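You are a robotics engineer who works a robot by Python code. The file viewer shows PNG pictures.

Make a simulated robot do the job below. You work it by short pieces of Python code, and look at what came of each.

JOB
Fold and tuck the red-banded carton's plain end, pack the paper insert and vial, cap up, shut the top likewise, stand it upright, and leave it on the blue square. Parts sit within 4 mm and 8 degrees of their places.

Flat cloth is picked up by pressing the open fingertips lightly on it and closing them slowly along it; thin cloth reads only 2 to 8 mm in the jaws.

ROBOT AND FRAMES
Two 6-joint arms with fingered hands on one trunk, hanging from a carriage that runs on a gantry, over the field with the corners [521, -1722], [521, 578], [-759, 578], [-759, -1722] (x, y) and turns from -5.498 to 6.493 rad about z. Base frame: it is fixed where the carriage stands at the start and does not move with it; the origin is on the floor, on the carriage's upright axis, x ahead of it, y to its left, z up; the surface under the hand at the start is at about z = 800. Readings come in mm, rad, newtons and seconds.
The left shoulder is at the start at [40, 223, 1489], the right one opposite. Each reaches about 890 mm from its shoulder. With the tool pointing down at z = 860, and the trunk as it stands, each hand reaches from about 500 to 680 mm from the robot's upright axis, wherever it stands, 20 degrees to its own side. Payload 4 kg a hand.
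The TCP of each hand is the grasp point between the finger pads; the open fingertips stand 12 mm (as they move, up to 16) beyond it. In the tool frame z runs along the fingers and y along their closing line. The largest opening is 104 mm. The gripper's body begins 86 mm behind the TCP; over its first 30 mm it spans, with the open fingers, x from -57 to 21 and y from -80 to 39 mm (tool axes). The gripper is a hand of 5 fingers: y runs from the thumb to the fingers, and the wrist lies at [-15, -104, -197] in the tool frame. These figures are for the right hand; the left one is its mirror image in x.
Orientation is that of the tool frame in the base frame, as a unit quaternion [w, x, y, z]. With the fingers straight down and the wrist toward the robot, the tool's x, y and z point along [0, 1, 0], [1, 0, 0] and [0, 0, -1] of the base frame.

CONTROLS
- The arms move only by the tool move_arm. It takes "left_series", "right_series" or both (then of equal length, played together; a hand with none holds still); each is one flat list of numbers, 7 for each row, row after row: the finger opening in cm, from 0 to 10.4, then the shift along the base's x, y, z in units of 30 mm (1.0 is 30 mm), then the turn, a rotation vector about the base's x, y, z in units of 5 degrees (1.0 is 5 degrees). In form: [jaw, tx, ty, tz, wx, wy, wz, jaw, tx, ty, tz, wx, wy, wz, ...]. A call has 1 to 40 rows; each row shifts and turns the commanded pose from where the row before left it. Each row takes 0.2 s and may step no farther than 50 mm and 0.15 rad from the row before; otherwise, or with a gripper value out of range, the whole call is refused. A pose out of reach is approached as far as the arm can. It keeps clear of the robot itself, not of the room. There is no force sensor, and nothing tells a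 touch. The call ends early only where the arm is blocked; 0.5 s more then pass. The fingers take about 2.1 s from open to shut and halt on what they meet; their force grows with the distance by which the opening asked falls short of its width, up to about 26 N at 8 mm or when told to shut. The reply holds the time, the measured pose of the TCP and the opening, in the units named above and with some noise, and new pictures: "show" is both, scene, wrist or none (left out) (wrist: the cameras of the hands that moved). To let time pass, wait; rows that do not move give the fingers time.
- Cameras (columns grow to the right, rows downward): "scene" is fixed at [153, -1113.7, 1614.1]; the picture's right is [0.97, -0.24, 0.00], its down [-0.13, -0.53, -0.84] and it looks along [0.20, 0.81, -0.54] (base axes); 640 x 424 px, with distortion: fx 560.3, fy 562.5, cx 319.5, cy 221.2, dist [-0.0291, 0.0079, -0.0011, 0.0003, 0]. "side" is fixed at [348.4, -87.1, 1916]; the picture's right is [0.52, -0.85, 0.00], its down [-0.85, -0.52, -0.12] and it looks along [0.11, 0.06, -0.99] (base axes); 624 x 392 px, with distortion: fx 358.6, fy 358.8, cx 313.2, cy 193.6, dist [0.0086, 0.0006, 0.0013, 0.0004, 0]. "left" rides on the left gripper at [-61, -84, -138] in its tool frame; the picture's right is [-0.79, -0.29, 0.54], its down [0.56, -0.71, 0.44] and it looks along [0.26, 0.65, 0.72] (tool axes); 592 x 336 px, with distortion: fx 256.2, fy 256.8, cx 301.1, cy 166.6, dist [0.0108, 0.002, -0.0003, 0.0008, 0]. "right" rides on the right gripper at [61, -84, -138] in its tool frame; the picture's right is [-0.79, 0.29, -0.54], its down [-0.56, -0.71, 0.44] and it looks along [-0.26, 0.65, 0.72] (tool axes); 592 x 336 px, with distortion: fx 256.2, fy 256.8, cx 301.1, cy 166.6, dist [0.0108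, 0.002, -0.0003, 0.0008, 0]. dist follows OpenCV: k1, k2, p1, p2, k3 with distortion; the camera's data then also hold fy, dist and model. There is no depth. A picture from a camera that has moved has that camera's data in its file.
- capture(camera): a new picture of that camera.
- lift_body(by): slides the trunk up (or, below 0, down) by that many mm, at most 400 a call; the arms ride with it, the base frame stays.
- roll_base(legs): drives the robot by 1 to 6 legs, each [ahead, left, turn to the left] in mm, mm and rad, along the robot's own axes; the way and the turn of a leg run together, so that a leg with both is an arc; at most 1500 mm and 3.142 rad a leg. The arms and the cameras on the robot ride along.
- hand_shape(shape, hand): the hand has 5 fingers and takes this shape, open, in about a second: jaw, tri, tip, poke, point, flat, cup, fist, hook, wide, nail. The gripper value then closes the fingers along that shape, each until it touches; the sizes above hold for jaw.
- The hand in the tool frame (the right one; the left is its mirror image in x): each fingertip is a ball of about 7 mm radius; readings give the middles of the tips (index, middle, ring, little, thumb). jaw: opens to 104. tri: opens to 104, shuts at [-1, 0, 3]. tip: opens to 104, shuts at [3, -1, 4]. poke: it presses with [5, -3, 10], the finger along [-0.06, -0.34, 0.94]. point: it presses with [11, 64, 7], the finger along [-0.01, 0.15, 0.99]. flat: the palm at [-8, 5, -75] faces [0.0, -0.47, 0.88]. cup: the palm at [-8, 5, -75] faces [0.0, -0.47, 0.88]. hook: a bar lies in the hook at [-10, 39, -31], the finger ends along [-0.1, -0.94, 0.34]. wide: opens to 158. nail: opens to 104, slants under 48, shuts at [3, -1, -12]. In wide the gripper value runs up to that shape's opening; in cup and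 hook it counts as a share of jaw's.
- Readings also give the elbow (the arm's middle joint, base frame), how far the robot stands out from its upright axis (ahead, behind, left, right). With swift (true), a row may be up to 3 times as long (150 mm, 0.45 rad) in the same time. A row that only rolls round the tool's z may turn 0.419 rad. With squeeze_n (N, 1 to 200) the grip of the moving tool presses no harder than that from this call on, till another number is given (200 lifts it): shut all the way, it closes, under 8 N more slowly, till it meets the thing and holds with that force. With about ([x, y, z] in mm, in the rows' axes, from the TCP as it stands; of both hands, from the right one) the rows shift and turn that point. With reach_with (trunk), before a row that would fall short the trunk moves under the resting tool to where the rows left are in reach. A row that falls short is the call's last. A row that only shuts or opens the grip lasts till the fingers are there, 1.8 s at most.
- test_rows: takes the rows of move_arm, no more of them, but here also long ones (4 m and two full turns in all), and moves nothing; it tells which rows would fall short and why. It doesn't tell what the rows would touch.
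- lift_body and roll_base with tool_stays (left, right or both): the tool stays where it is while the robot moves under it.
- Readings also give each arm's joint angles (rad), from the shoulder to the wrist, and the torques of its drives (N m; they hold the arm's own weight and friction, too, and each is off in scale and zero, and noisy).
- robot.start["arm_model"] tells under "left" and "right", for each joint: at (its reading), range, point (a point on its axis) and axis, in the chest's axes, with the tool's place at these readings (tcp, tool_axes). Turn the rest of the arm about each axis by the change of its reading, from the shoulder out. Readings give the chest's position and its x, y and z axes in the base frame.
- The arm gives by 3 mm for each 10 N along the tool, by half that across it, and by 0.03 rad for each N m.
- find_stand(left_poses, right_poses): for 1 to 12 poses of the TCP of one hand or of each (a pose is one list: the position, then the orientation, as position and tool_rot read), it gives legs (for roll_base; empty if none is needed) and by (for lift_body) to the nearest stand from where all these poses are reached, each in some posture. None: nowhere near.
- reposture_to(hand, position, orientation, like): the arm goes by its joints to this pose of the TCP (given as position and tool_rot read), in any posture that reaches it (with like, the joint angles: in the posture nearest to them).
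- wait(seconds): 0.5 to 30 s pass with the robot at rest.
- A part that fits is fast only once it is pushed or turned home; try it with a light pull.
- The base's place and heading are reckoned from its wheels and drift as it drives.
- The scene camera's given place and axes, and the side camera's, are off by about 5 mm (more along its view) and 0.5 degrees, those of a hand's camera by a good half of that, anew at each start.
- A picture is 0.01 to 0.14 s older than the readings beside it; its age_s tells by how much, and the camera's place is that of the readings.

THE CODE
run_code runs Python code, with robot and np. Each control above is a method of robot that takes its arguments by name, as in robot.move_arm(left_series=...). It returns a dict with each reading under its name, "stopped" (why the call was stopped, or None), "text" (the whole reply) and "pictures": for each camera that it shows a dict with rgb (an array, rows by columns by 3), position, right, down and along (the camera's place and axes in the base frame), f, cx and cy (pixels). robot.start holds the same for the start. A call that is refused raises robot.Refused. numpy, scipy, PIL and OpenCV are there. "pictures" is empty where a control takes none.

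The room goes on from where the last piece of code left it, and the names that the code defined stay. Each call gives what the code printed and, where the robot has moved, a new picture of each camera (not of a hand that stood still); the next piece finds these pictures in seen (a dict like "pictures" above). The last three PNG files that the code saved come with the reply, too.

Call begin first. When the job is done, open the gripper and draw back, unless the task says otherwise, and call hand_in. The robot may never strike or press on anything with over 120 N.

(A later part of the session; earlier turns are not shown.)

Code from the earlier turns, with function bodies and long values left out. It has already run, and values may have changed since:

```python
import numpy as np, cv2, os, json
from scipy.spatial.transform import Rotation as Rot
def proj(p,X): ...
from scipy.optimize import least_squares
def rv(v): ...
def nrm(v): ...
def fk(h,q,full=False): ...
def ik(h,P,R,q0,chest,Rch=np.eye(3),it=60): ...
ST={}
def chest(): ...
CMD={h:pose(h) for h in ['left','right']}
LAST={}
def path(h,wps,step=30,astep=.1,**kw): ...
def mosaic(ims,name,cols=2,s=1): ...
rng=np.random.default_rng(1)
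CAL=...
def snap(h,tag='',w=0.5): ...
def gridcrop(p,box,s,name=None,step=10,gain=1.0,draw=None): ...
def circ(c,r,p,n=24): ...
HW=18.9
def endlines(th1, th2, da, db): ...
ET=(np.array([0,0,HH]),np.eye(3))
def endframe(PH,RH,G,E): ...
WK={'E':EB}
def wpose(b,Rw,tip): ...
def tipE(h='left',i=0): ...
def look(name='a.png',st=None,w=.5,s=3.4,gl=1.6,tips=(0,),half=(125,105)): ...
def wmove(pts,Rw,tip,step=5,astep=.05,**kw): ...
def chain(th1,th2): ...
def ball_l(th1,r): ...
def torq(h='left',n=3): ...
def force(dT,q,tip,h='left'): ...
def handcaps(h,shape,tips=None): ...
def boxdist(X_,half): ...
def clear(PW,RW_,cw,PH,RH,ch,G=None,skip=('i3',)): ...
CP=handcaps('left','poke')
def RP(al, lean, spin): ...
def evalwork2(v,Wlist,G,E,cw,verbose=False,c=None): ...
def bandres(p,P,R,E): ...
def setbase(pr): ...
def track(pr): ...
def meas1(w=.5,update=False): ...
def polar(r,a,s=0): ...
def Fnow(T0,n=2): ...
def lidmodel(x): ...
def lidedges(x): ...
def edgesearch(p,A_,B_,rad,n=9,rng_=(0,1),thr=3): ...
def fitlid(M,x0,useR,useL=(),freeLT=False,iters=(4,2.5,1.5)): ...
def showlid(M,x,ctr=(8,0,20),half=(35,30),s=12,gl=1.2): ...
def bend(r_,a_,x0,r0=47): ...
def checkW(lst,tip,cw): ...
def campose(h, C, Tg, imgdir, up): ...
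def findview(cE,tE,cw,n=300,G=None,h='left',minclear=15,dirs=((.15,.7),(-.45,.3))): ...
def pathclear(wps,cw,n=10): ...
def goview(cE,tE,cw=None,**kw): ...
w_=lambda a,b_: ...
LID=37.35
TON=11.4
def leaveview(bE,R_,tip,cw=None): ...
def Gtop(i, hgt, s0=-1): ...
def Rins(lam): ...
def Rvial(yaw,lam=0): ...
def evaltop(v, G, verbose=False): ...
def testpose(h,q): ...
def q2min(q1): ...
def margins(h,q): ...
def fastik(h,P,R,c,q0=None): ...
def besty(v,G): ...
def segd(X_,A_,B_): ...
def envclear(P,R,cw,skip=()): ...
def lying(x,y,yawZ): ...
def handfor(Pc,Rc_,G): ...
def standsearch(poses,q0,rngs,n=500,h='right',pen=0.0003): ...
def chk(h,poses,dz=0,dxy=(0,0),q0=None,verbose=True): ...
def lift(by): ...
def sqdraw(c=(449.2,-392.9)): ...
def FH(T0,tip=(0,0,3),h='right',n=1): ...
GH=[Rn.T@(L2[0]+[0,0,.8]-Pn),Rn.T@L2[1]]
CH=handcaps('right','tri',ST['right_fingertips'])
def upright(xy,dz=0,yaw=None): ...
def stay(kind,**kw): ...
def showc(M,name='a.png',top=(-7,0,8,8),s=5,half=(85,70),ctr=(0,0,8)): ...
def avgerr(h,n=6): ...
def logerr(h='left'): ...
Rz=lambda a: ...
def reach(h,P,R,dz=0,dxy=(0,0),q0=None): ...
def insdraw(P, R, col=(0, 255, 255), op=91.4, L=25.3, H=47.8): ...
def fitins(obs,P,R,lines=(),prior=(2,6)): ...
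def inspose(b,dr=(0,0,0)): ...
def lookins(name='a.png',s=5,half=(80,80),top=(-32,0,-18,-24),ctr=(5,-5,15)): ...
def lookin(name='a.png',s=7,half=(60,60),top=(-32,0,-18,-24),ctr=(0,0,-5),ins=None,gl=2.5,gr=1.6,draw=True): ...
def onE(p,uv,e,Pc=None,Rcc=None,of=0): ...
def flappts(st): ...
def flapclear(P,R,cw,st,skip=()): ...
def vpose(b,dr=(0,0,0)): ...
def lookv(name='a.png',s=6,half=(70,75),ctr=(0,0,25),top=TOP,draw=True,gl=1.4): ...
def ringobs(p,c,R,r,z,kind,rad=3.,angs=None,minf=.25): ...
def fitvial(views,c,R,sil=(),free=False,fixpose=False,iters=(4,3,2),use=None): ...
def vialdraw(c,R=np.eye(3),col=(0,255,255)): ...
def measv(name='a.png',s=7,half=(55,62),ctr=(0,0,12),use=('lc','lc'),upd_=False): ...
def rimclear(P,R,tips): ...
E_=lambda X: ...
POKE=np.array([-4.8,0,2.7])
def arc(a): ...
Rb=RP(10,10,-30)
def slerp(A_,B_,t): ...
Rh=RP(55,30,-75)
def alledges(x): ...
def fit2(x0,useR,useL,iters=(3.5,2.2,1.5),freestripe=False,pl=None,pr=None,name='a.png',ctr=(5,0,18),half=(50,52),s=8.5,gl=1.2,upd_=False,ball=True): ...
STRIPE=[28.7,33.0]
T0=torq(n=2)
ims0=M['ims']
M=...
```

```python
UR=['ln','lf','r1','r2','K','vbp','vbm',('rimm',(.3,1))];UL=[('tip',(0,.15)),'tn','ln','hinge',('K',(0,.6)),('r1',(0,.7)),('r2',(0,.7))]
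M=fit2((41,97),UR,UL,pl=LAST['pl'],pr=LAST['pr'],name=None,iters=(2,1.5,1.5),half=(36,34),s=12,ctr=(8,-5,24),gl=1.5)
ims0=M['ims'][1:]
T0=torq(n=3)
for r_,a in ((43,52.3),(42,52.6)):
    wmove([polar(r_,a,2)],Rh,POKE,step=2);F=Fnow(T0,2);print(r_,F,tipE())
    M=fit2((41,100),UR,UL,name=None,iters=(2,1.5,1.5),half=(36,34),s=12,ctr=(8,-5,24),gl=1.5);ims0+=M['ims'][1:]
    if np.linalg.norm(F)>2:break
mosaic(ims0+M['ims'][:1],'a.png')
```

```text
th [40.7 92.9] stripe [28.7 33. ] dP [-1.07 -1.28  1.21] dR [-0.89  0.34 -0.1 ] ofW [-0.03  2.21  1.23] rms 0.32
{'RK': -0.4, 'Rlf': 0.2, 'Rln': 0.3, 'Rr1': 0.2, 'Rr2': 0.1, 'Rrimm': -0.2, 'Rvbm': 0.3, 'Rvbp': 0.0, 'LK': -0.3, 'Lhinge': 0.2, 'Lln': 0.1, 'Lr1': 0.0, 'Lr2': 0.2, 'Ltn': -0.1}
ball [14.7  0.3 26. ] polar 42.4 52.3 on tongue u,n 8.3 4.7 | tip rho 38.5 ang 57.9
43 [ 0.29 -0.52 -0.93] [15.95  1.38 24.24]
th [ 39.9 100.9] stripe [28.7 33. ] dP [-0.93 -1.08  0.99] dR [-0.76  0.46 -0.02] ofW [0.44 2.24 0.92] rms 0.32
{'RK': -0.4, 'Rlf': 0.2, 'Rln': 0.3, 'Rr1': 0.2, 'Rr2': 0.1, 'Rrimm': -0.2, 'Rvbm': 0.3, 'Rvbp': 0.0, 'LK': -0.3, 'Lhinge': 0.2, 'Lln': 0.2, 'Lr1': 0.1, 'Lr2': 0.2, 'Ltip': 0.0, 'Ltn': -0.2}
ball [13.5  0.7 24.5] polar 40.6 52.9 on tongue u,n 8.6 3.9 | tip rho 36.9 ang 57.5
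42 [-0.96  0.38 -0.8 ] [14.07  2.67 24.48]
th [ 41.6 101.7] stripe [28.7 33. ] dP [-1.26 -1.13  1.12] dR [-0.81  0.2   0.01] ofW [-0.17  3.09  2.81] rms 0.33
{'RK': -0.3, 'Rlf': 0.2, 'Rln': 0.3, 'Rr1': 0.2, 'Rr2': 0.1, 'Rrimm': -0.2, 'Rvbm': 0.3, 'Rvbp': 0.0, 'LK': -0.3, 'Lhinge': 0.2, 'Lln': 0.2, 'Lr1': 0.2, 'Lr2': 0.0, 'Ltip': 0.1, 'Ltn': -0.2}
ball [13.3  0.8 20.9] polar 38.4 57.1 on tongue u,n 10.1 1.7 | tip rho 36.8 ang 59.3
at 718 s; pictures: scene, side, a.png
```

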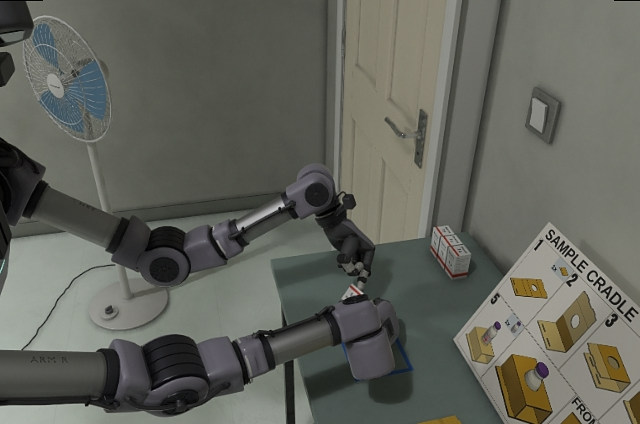

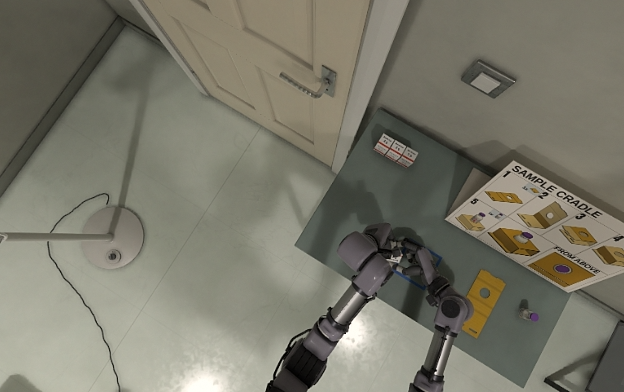

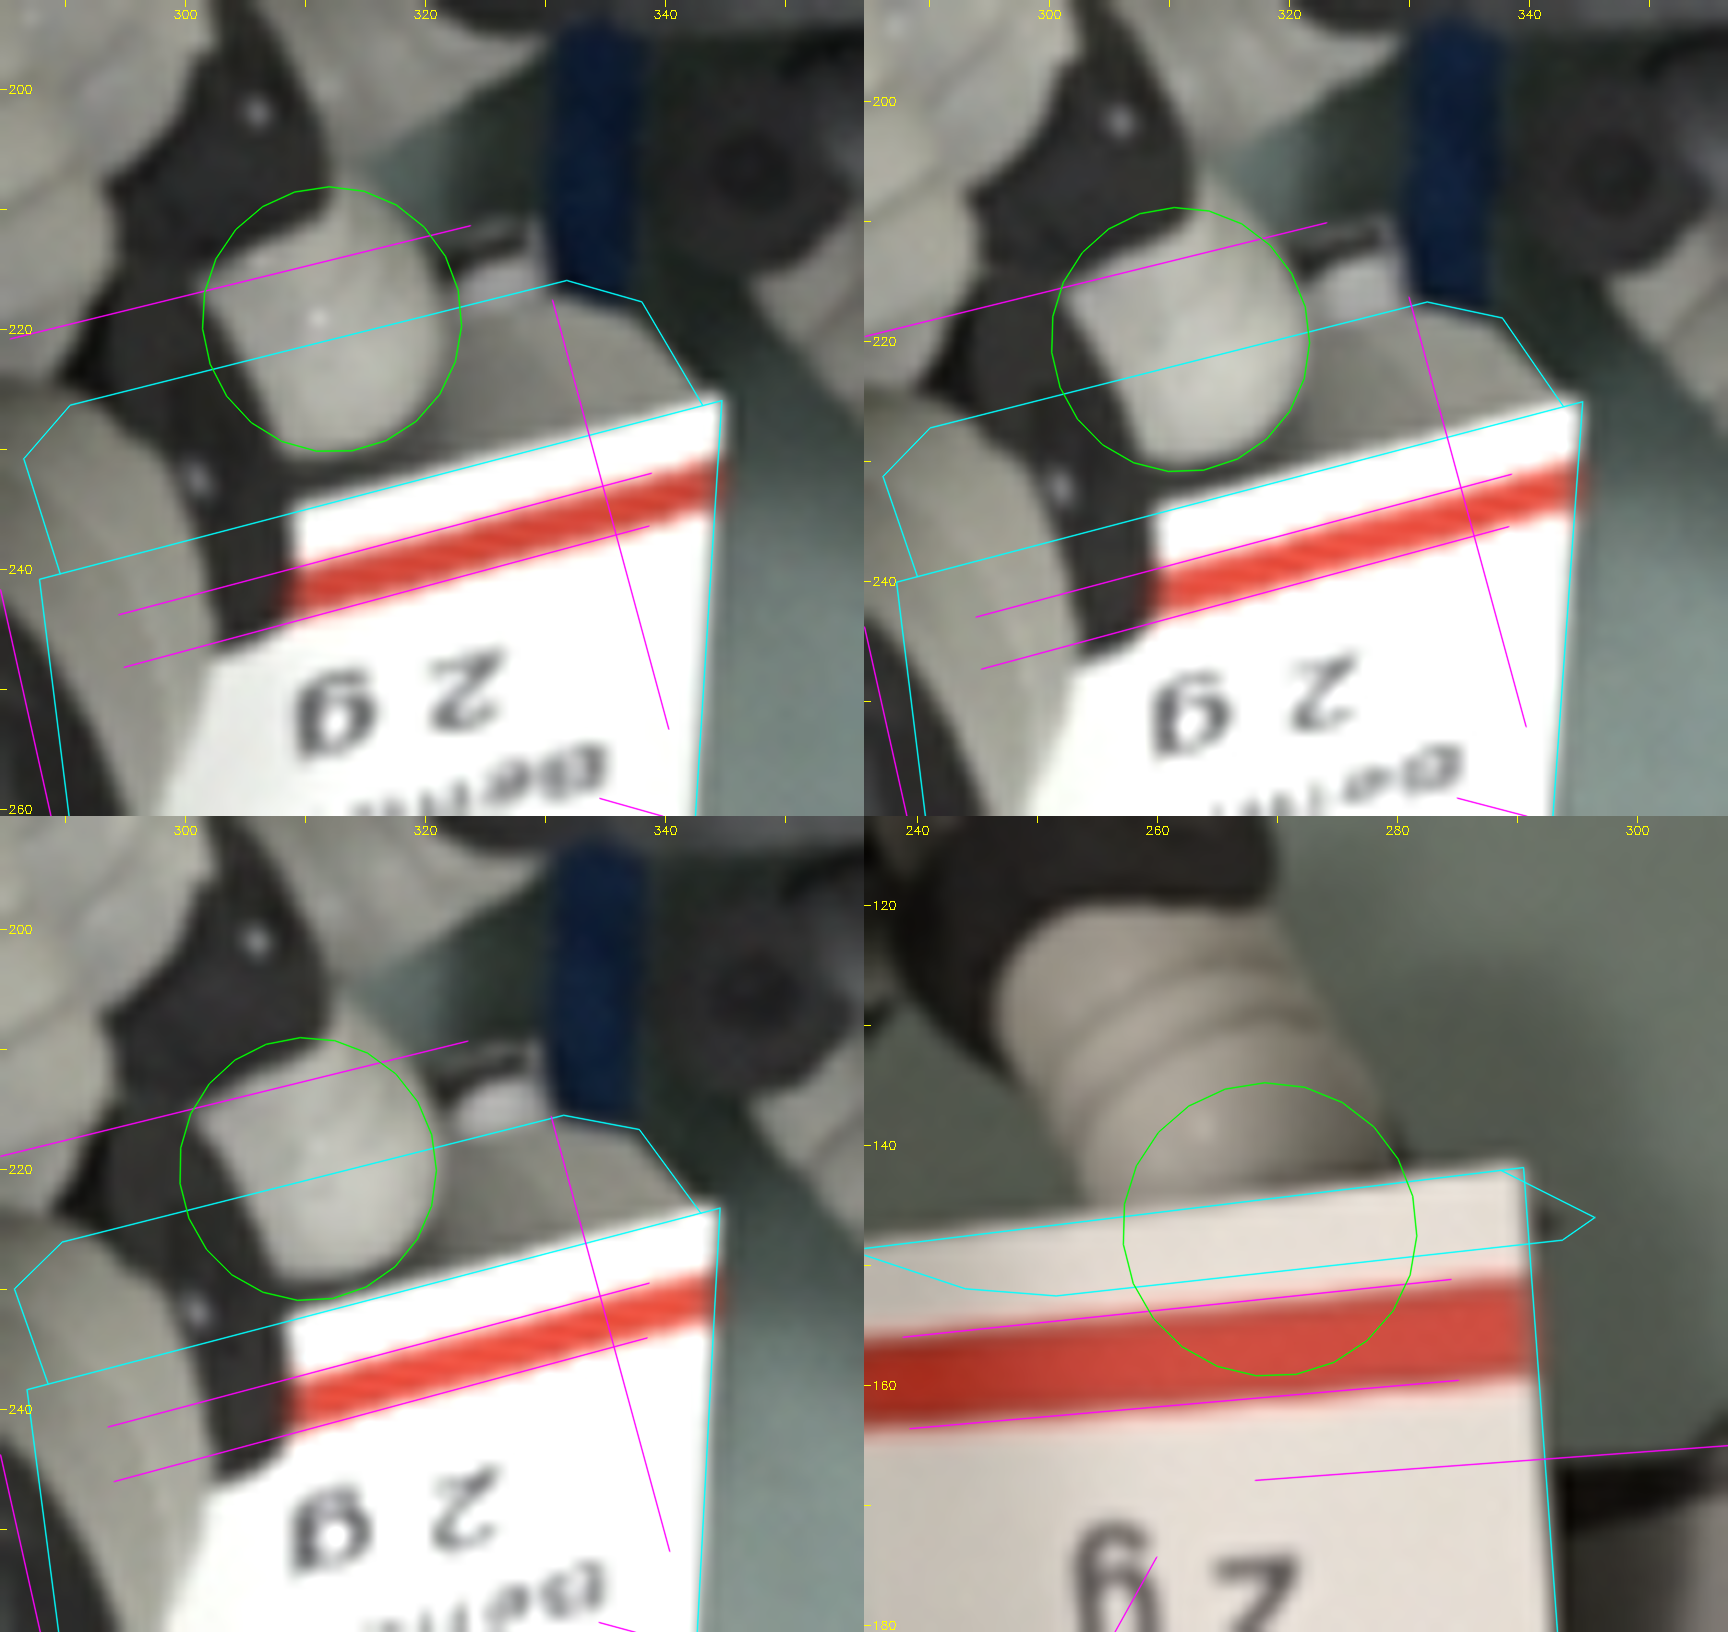

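```python
for r_,a in ((41.2,52.8),(40.5,53)):
    wmove([polar(r_,a,2)],Rh,POKE,step=2);F=Fnow(T0,2);print(r_,F,tipE())
    if np.linalg.norm(F)>2:break
M=fit2((41,102),UR,UL,name=None,iters=(2,1.5,1.5),half=(36,34),s=12,ctr=(8,-5,24),gl=1.5);ims0=M['ims']
wmove([polar(46,52.5,2),polar(56,52,2)],Rh,POKE,step=3)
M=fit2((41,102),UR,[('tip',(0,.5)),'tn','ln','hinge',('K',(0,.6)),('r1',(0,.7)),('r2',(0,.7))],name=None,iters=(2,1.5,1.5),half=(36,34),s=12,ctr=(8,-5,24),gl=1.5)
mosaic(ims0+M['ims'],'a.png')
```

```text
41.2 [-0.44 -0.02 -1.69] [14.9   1.91 23.71]
40.5 [-1.38  0.01 -1.52] [12.56  1.26 24.5 ]
th [45.5 93.6] stripe [28.7 33. ] dP [-1.83 -1.07  0.96] dR [-0.71  0.15 -0.84] ofW [-0.37  1.55  1.11] rms 0.36
{'RK': -0.3, 'Rlf': 0.2, 'Rln': 0.2, 'Rr1': 0.2, 'Rr2': 0.1, 'Rrimm': -0.3, 'Rvbm': 0.3, 'Rvbp': 0.0, 'LK': -0.4, 'Lhinge': 0.1, 'Lln': -0.1, 'Lr1': 0.1, 'Lr2': 0.2, 'Ltip': -0.0, 'Ltn': 0.2}
ball [14.7  0.2 20.9] polar 39.5 58.1 on tongue u,n 8.5 1.8 | tip rho 38.4 ang 62.8
th [41.4 84.1] stripe [28.7 33. ] dP [-0.56 -0.91  0.21] dR [ 0.61  0.04 -0.08] ofW [-1.1   0.98 -0.63] rms 0.45
{'RK': -0.2, 'Rlf': -0.4, 'Rln': -0.0, 'Rr1': -0.0, 'Rr2': 0.1, 'Rrimm': -0.0, 'Rvbm': 0.1, 'Rvbp': -0.2, 'LK': -0.0, 'Lhinge': -0.1, 'Lln': 0.7, 'Lr2': 0.2, 'Ltip': 0.1, 'Ltn': -0.6}
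ball [25.7  1.4 33.2] polar 55.6 53.4 on tongue u,n 13.2 15.8 | tip rho 40.2 ang 57.8
at 724 s; pictures: scene, left, side, a.png
```

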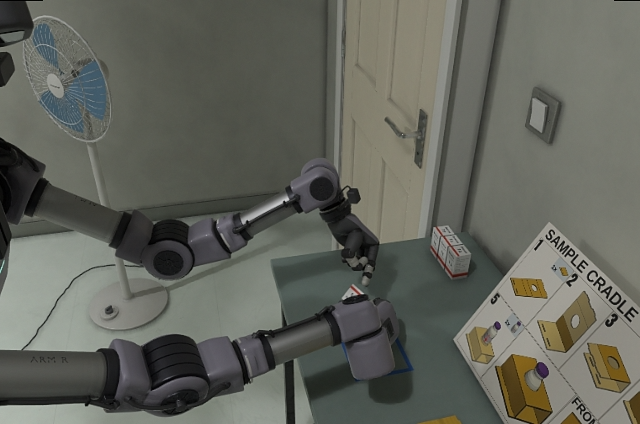

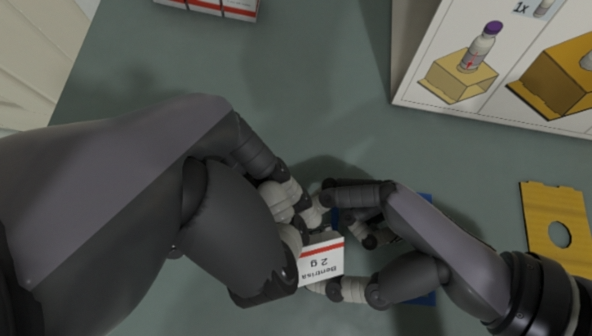

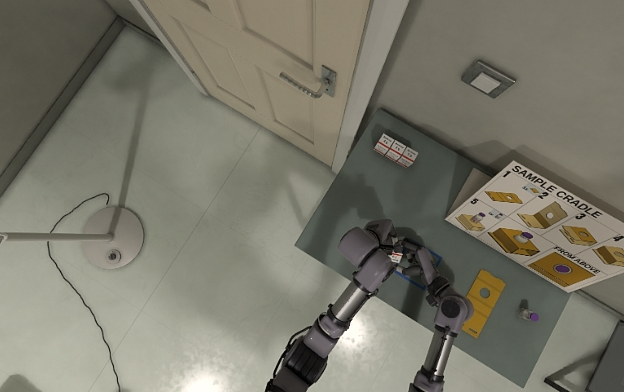

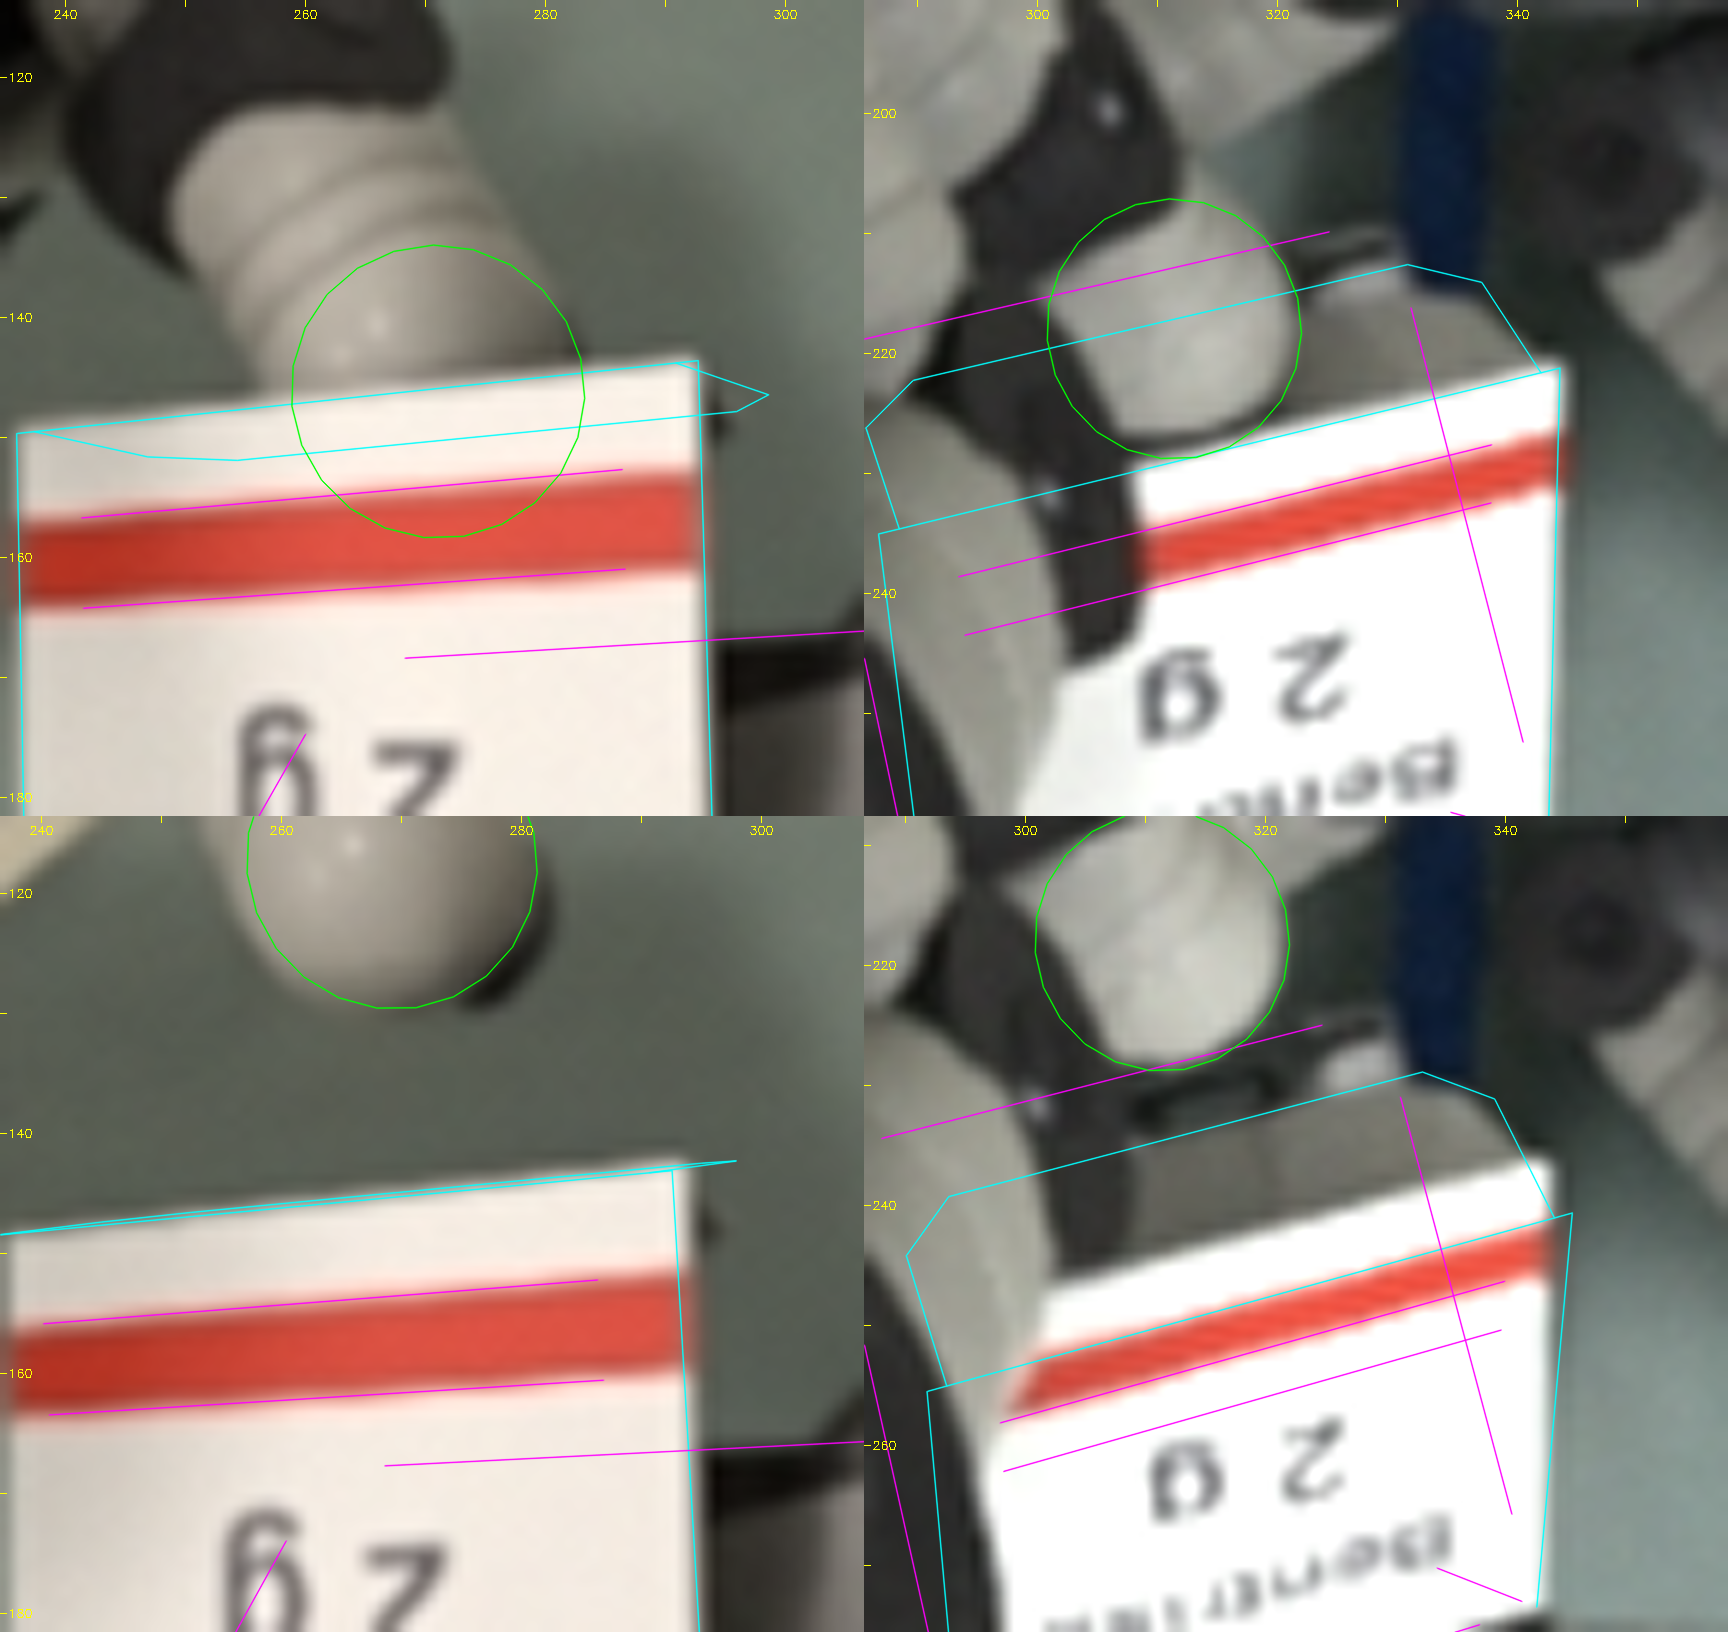

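```python
M=fit2((45.5,103),UR,[('tip',(0,.5)),'ln','hinge',('K',(0,.6)),('r1',(0,.7)),('r2',(0,.7))],pl=LAST['pl'],pr=LAST['pr'],iters=(2,1.5,1.5),half=(36,34),s=12,ctr=(8,-5,24),gl=1.5)
Rl=RP(20,25,-45)
for R_ in [Rh,RP(35,25,-60),RP(20,20,-45),Rb]:
    print('--');checkW([(ball_l(45,31)+[0,0,6],R_),(ball_l(70,31),R_),(ball_l(90,31),R_)],POKE,CP)
```

```text
th [ 46.3 100.5] stripe [28.7 33. ] dP [-0.99 -1.07  0.87] dR [-0.68  0.38 -0.23] ofW [-0.29  1.6   0.66] rms 0.37
{'RK': -0.4, 'Rlf': 0.1, 'Rln': 0.3, 'Rr1': 0.3, 'Rr2': 0.2, 'Rrimm': -0.2, 'Rvbm': 0.3, 'Rvbp': 0.0, 'LK': -0.4, 'Lhinge': 0.1, 'Lln': 0.0, 'Lr1': 0.1, 'Lr2': 0.1, 'Ltip': -0.0}
ball [25.   0.6 31.4] polar 54.0 54.4 on tongue u,n 4.5 17.2 | tip rho 37.0 ang 64.0
--
[-2.  0. 33.] [ 0.82 -0.15  0.    1.29  0.23 -1.68  0.87] e 0.000/0.000 m 0.33 {'hh': ('44.1', 'i3', 'i1'), 'cart': ('27.2', 'm1'), 'zW': 887, 'zH': 809, 'xmax': 499}
[ 8.  0. 18.] [ 0.83 -0.13  0.    1.22  0.24 -1.62  0.85] e 0.000/0.000 m 0.39 {'hh': ('30.0', 'i3', 'i2'), 'cart': ('16.6', 'i2'), 'zW': 872, 'zH': 809, 'xmax': 499}
[12.  0.  8.] [ 0.83 -0.13  0.    1.18  0.25 -1.59  0.84] e 0.000/0.000 m 0.42 {'hh': ('20.2', 'i3', 'i2'), 'cart': ('6.8', 'i2'), 'zW': 861, 'zH': 809, 'xmax': 499}
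--
[-2.  0. 33.] [ 0.63 -0.15  0.    1.54  0.29 -1.4   0.45] e 0.000/0.000 m 0.35 {'hh': ('44.1', 'i3', 'i1'), 'cart': ('35.5', 'i2'), 'zW': 893, 'zH': 809, 'xmax': 499}
[ 8.  0. 18.] [ 0.64 -0.13  0.    1.48  0.31 -1.35  0.43] e 0.000/0.000 m 0.41 {'hh': ('30.0', 'i3', 'i2'), 'cart': ('19.9', 'i2'), 'zW': 877, 'zH': 809, 'xmax': 499}
[12.  0.  8.] [ 0.64 -0.12  0.    1.44  0.32 -1.32  0.42] e 0.000/0.000 m 0.43 {'hh': ('20.3', 'i3', 'i2'), 'cart': ('9.7', 'i2'), 'zW': 867, 'zH': 809, 'xmax': 499}
--
[-2.  0. 33.] [ 0.56 -0.09  0.    1.6   0.52 -1.23  0.01] e 0.000/0.000 m 0.44 {'hh': ('44.2', 'i3', 'i1'), 'cart': ('37.4', 'i2'), 'zW': 893, 'zH': 809, 'xmax': 499}
[ 8.  0. 18.] [ 0.57 -0.07  0.    1.53  0.55 -1.19 -0.02] e 0.000/0.000 m 0.49 {'hh': ('30.0', 'i3', 'i2'), 'cart': ('21.7', 'i2'), 'zW': 877, 'zH': 809, 'xmax': 499}
[12.  0.  8.] [ 0.57 -0.07  0.    1.5   0.56 -1.16 -0.04] e 0.000/0.000 m 0.52 {'hh': ('20.3', 'i3', 'i2'), 'cart': ('11.5', 'i2'), 'zW': 867, 'zH': 809, 'xmax': 499}
--
[-2.  0. 33.] [ 0.62 -0.04  0.    1.53  0.69 -1.31 -0.4 ] e 0.000/0.000 m 0.44 {'hh': ('44.2', 'i3', 'i1'), 'cart': ('38.3', 'i2'), 'zW': 893, 'zH': 809, 'xmax': 499}
[ 8.  0. 18.] [ 0.63 -0.03  0.    1.46  0.71 -1.26 -0.44] e 0.000/0.000 m 0.70 {'hh': ('30.0', 'i3', 'i2'), 'cart': ('22.7', 'i2'), 'zW': 877, 'zH': 809, 'xmax': 499}
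[12.  0.  8.] [ 0.64 -0.03  0.    1.43  0.73 -1.24 -0.46] e 0.000/0.000 m 0.72 {'hh': ('20.3', 'i3', 'i2'), 'cart': ('12.5', 'i2'), 'zW': 867, 'zH': 809, 'xmax': 499}
at 724 s; pictures: a.png
```

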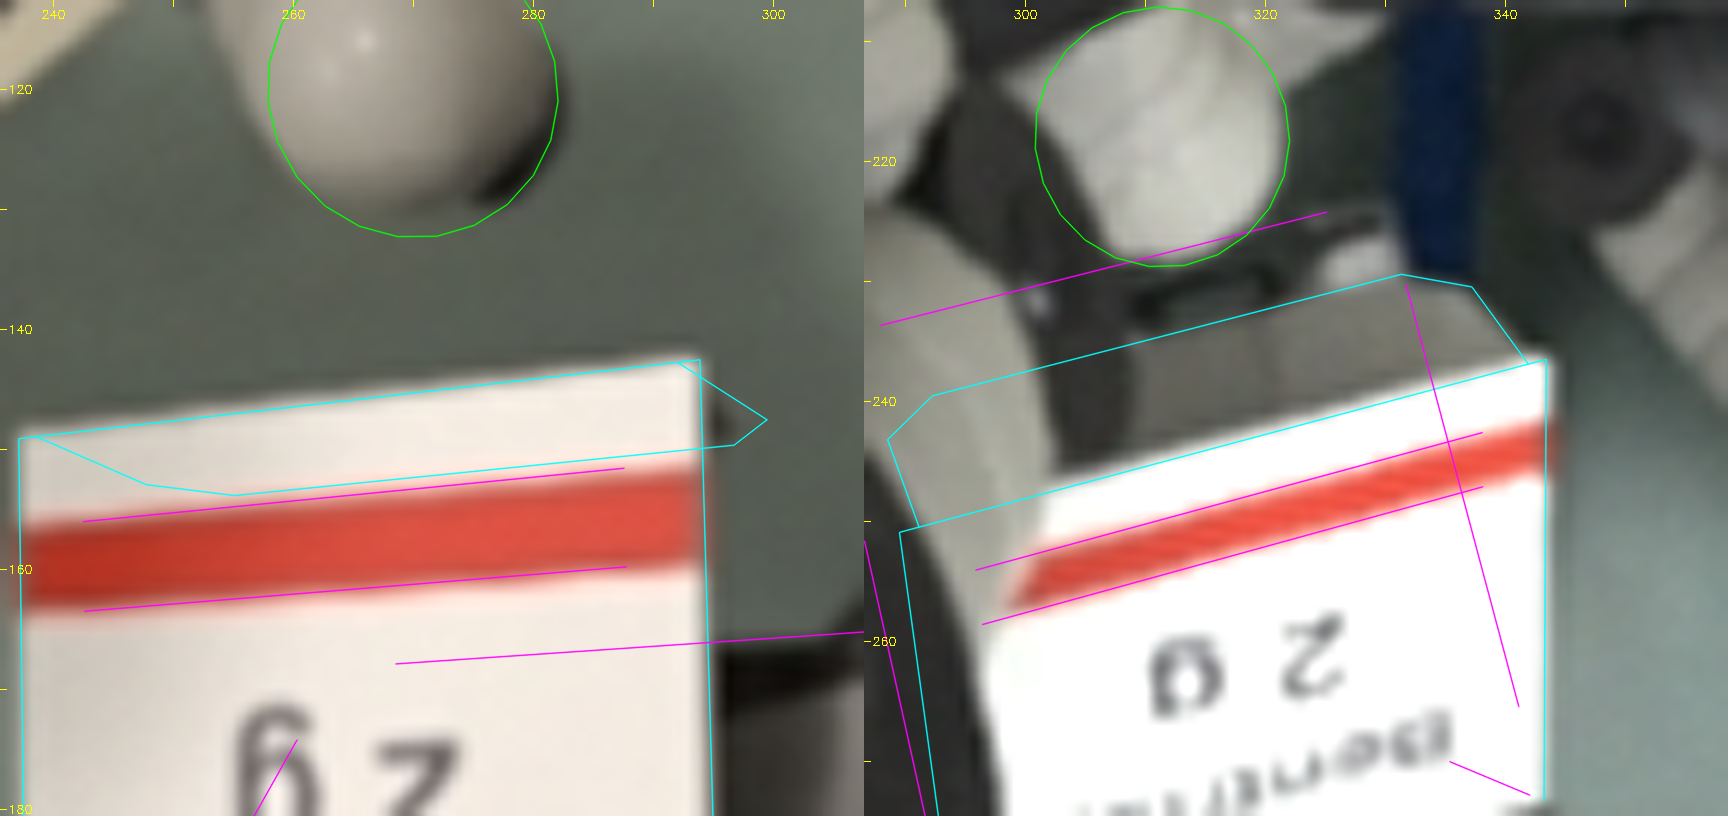

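```python
wp=[wpose((24,2,44),Rh,POKE),wpose((8,2,50),slerp(Rh,Rb,.6),POKE),wpose((-4,0,44),Rb,POKE),wpose((-3,0,34),Rb,POKE)]
path('left',wp,step=8,astep=.07)
print(tipE())
wmove([ball_l(46,31)+[0,0,1],ball_l(52,31),ball_l(58,31),ball_l(64,31)],Rb,POKE,step=3)
T0=torq(n=3)
for th in (67,70,72,74,76,78,80):
    wmove([ball_l(th,31)],Rb,POKE,step=3);F=Fnow(T0,1);print(th,F,tipE())
    if np.linalg.norm(F)>1.8:break
ims=look('a.png',st=(th,102,90,90),s=9,half=(48,42),gl=1.2)
```

```text
left P [ 431.5 -299.3  899.6] err [ 1.14  1.98 -2.29] rot err deg [ 0.22 -0.09  0.36] w 0.0 q [0.623, -0.044, 0.0, 1.531, 0.686, -1.302, -0.396]
[-1.75 -0.29 31.53]
67 [0.37 0.37 0.09] [ 7.86 -0.84 16.05]
70 [-0.24  0.41  0.28] [ 9.3  -1.08 14.99]
72 [0.12 0.61 0.01] [ 9.22 -0.51 14.05]
74 [ 0.06  0.03 -0.06] [ 9.4  -0.6  12.63]
76 [-0.15  0.59  0.32] [10.95 -0.46 12.48]
78 [-0.65  1.08  1.03] [11.16 -0.35 11.34]
80 [-0.24  0.61  0.56] [10.95 -0.77 10.09]
tip [array([10.95, -0.77, 10.09])] H w 33.1
at 740 s; pictures: scene, left, side, a.png
```

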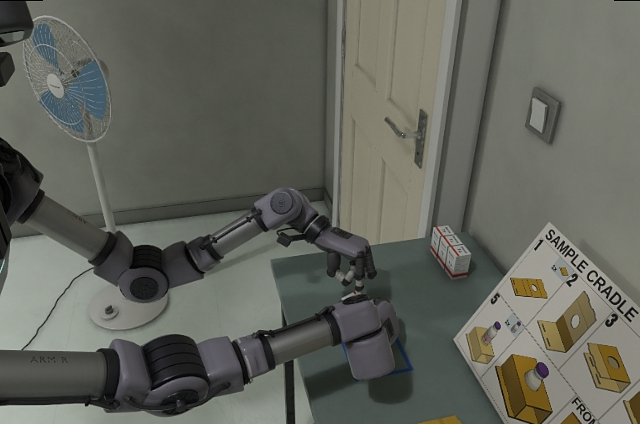

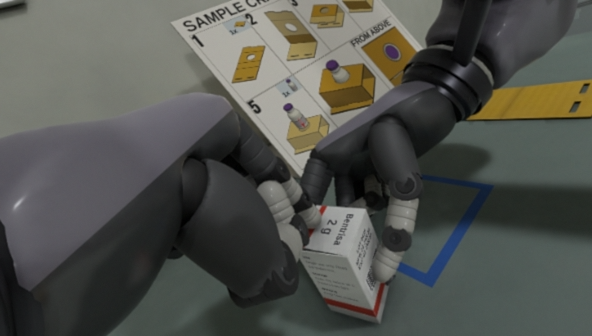

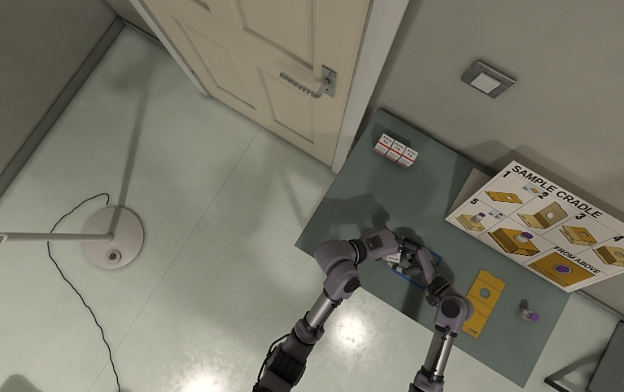

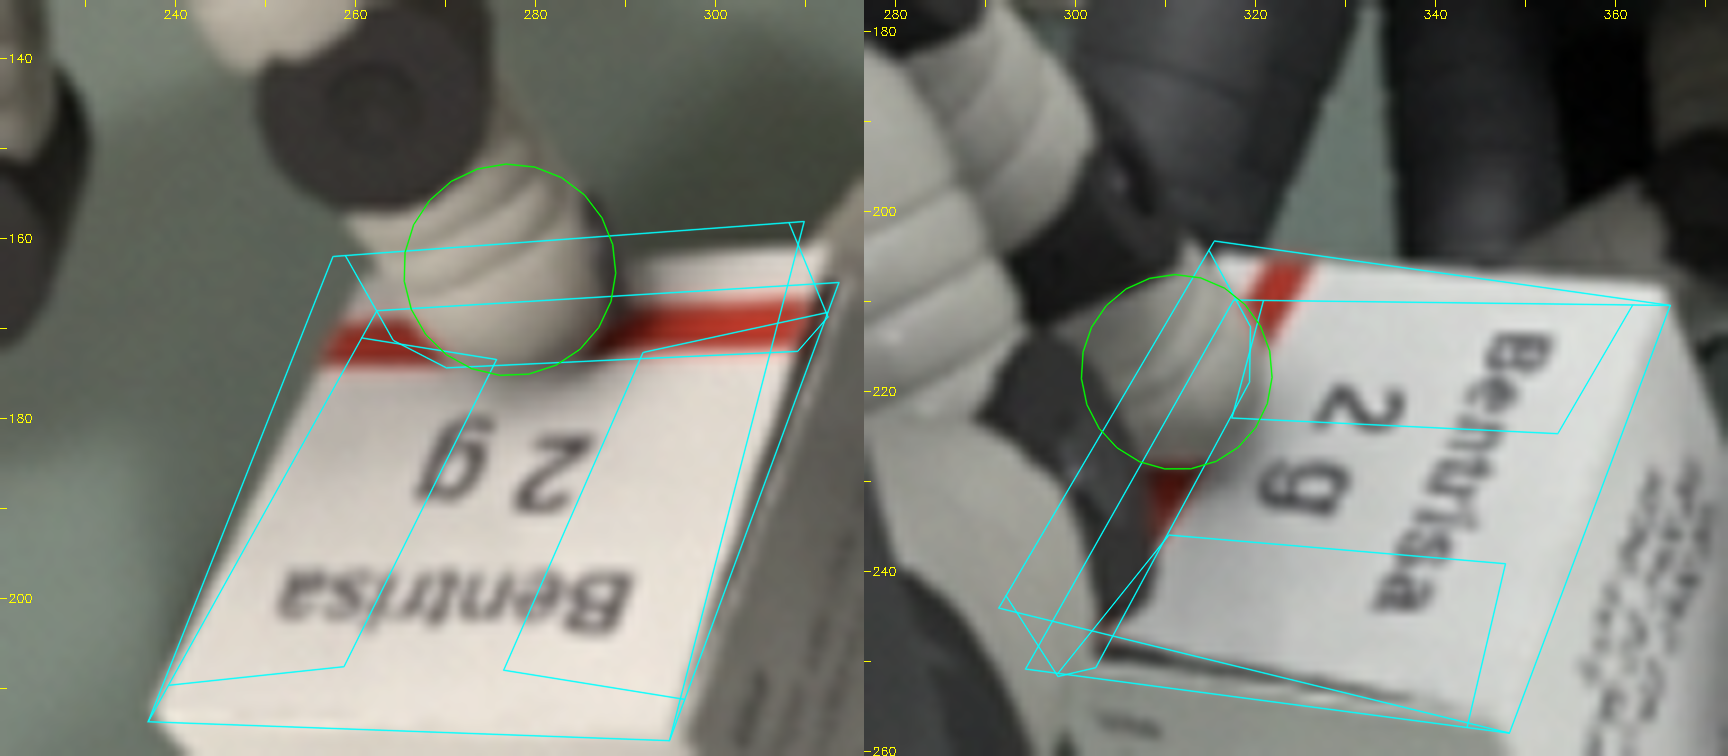

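```python
T0=torq(n=2)
for e in (11.5,10.3,9.3,8.4,7.6,6.8,6.0,5.2):
    wmove([(12,0,e)],Rb,POKE,step=3);F=Fnow(T0,1);print(e,F,tipE())
    if F[2]<-4.5:break
wmove([(12,0,20),(20,20,35)],Rb,POKE,step=6)
ims=look('a.png',st=(90,102,90,90),s=8,half=(55,50),gl=1.2,tips=())
```

```text
11.5 [ 0.02  0.04 -0.37] [12.9  -0.36  8.59]
10.3 [-0.6   0.4  -0.63] [13.21 -0.4   8.06]
9.3 [ 0.24 -0.13 -1.81] [13.31 -0.91  7.45]
8.4 [ 0.01 -0.36 -2.46] [13.49 -1.07  7.1 ]
7.6 [ 0.27 -0.24 -3.84] [13.52 -0.65  6.3 ]
6.8 [-0.16  1.01 -4.54] [13.24 -0.68  5.85]
tip [array([19.61, 22.39, 33.12])] H w 32.2
at 750 s; pictures: scene, left, side, a.png
```

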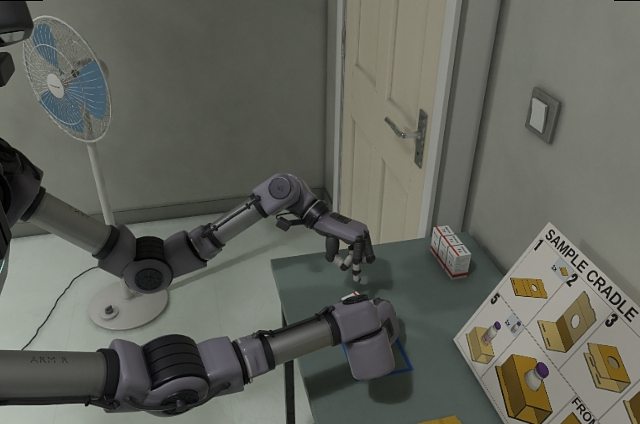

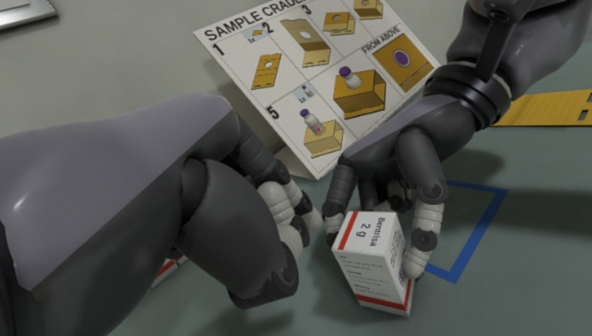

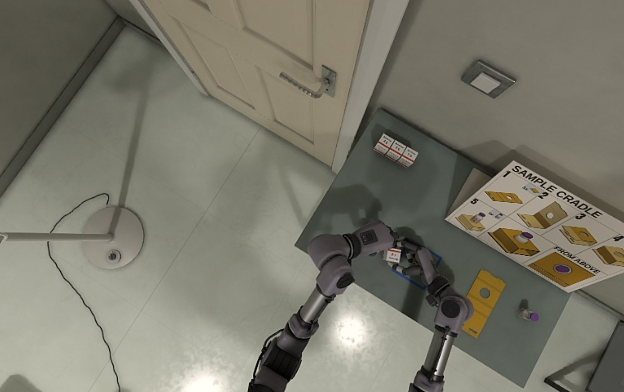

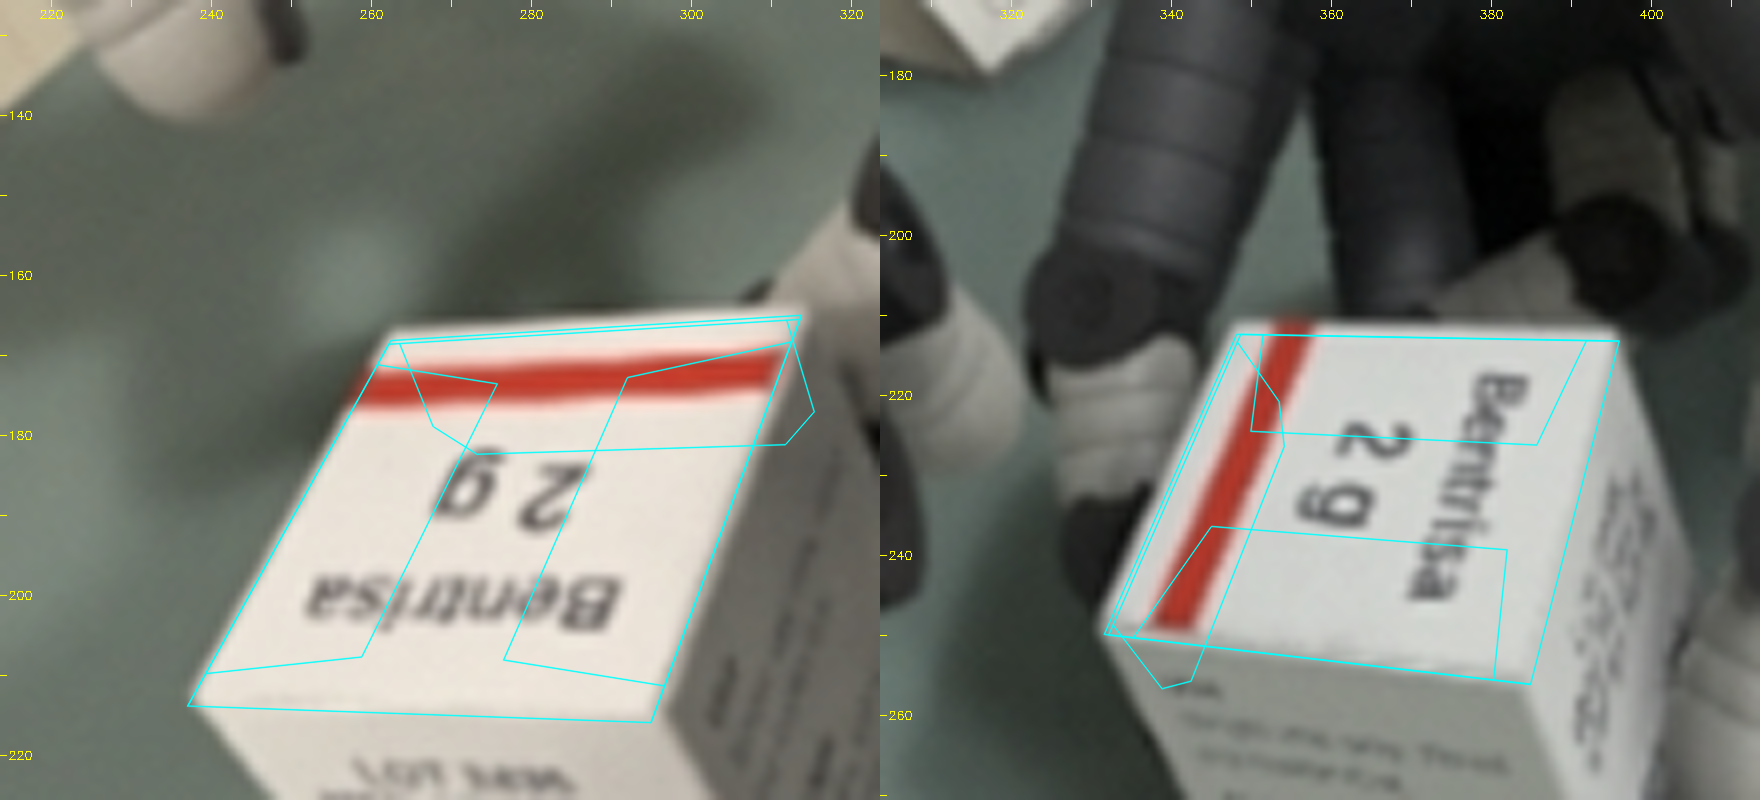

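```python
def findview2(C,Tg,cw,h='left',n=300,dirs=((.05,.75),(-.45,.45)),minclear=18,other=True):
    c,Rch=chest();best=[]
    for k in range(n):
        P,R=campose(h,np.array(C,float),np.array(Tg,float),(rng.uniform(*dirs[0]),rng.uniform(*dirs[1])),rng.normal(size=3))
        cl=clear(P,R,cw,*CMD['right'],CH,GH,skip=());ev=envclear(P,R,cw,skip=('vial','ins'))
        if cl['hh'][0]<minclear or cl['cart'][0]<minclear or min(ev.values())<25:continue
        q,e,m=ik(h,P,R,ST[h+'_joint angles'],c,Rch,it=25)
        if e<1e-3:best.append((min(margins(h,q),.3)-.05*Rot.from_matrix(R@CMD[h][1].T).magnitude(),P,R,q))
    best.sort(key=lambda a:-a[0]);print(len(best),best[0][0] if best else None,best[0][3] if best else None)
    return best[0][1:3] if best else None
VW={}
for cE in [(70,70,70),(60,60,100),(55,40,110)]:
    VW[cE]=findview2(WK['P']+WK['R']@np.array(cE,float),WK['P']+WK['R']@[15,0,-5],CP,n=400)
    if VW[cE]: print(cE,VW[cE][0],pathclear([VW[cE]],CP))
SQ=np.array([449.2,-392.9])
for yw in (20,10,5,0):
    P_,R_=handfor(*upright(SQ,1,yw),GH);print(yw,reach('right',P_,R_),envclear(P_,R_,CH,skip=('vial','ins')),reach('right',P_+[0,-40,70],R_)[0])
```

```text
1 -0.13812343184794437 [ 0.94  0.02  0.    0.85  1.17 -2.    2.15]
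(70, 70, 70) [ 373.06 -350.91  905.47] (-14, {'hh': (np.float64(27.2), 'i2', 'thenar'), 'cart': (np.float64(22.6), 'i1'), 'zW': 856, 'zH': 809, 'xmax': 505})
0 None None
0 None None
20 (np.float64(0.37810601109416947), array([ 0.94, -0.11,  0.  ,  0.68,  0.98, -1.16, -0.13])) {'table': 10, 'boxes': 233, 'purple': 127, 'poster': 96} 0.6693049000990106
10 (np.float64(0.4690298488181508), array([ 0.75, -0.15,  0.  ,  1.01,  0.81, -1.1 ,  0.11])) {'table': 10, 'boxes': 242, 'purple': 151, 'poster': 99} 0.6695143432168233
5 (np.float64(0.3070078721894066), array([ 0.69, -0.18,  0.  ,  1.12,  0.71, -1.05,  0.21])) {'table': 10, 'boxes': 246, 'purple': 165, 'poster': 101} 0.5224451335024082
0 (np.float64(0.14434116993724802), array([ 0.63, -0.21,  0.  ,  1.19,  0.61, -1.01,  0.3 ])) {'table': 10, 'boxes': 249, 'purple': 181, 'poster': 104} 0.3679208426727658
at 750 s; pictures: none, as the robot has not moved
```

```python
def viewsearch(h,Tg,nvec,cw,n=30000,dmax=230,other=None,minc=20):
    c,Rch=chest();q0=np.array(ST[h+'_joint angles']);out=[]
    for k in range(n):
        q=q0+rng.normal(size=7)*[.35,.2,0,.45,.5,.35,.9]
        if margins(h,q)<.1: continue
        P,R=fk(h,q);P=Rch@P+c;R=Rch@R
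        C=P+R@CAL[h][0];Rcam=R@CAL[h][1];d=Rcam.T@(Tg-C);D=np.linalg.norm(d)
        if D>dmax or d[2]<40: continue
        x,y=d[0]/d[2],d[1]/d[2]
        if h=='right': x=-x
        if not((.2<x<.95 and -.5<y<.5) or (-.6<x<.9 and -.52<y<-.38)): continue
        if min(envclear(P,R,cw,skip=('vial','ins')).values())<25: continue
        if other is not None and other(P,R)<minc: continue
        out.append((nrm(C-Tg)@nvec-D/1500,P,R,q,D,(x,y)))
    out.sort(key=lambda a:-a[0]);return out
def oth(P,R): cl=clear(P,R,CP,*CMD['right'],CH,GH,skip=());return min(cl['hh'][0],cl['cart'][0])
o=viewsearch('left',WK['P']+WK['R']@[19,0,-4],WK['R'][:,0],CP,other=oth)
print(len(o))
for a in o[:6]: print(round(a[0],2),a[1],a[3].round(2),round(a[4]),np.round(a[5],2),WK['R'].T@(a[1]+a[2]@CAL['left'][0]-WK['P']))
```

```text
377
0.12 [ 484.32 -227.68  856.97] [ 1.01  0.12  0.    0.68  0.84 -1.29  0.4 ] 205 [0.39 0.4 ] [ 71.4  135.44 140.29]
0.05 [ 444.89 -226.46  854.91] [ 0.85 -0.04  0.    1.11  0.19 -1.62  1.06] 185 [0.42 0.37] [ 51.17  83.96 158.14]
-0.03 [ 532.32 -237.24  867.98] [ 0.97 -0.07  0.    0.91  0.44 -1.31 -2.15] 176 [-0.2 -0.4] [ 33.75 153.99  78.99]
-0.03 [ 461.28 -180.56  877.14] [ 0.9   0.03  0.    1.09  0.23 -1.54  0.59] 213 [0.7  0.31] [ 42.06 107.94 178.66]
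-0.05 [ 451.37 -189.25  864.43] [ 0.79  0.03  0.    1.23  0.26 -1.52  0.86] 209 [0.63 0.4 ] [ 37.99 119.5  166.22]
-0.06 [ 486.87 -265.11  857.24] [ 1.13  0.04  0.    0.52  0.78 -1.25 -0.22] 171 [0.32 0.27] [ 27.95  92.19 139.52]
at 750 s; pictures: none, as the robot has not moved
```

```python
def pathmin(wps,fn,h='left',n=10):
    P0_,R0_=CMD[h];m=99
    for P1,R1 in wps:
        w=Rot.from_matrix(R1@R0_.T).as_rotvec()
        for t in np.linspace(0,1,n): m=min(m,fn(P0_+(P1-P0_)*t,rv(w*t)@R0_))
        P0_,R0_=P1,R1
    return m
a=o[0];wp=[(np.array([470,-230,905.]),slerp(CMD['left'][1],a[2],.5)),(a[1],a[2])]
print(pathmin(wp,oth),pathmin(wp,lambda P,R:min(envclear(P,R,CP,skip=('vial','ins')).values())))
path('left',wp,step=12,astep=.07)
p=snap('left');u=np.clip(proj(p,WK['P']+[0,0,-20])[0],(60,60),(532,276)).astype(int)
gridcrop(p,(u[0]-60,u[1]-60,u[0]+60,u[1]+60),8,'a.png',gain=1.4)
```

```text
27.5 28
left P [ 484.3 -227.7  855.7] err [-0.02 -0.02 -1.27] rot err deg [ 0.01 -0.03 -0.19] w 0.0 q [1.033, 0.124, 0.0, 0.635, 0.843, -1.279, 0.37]
at 754 s; pictures: scene, left, side, a.png
```

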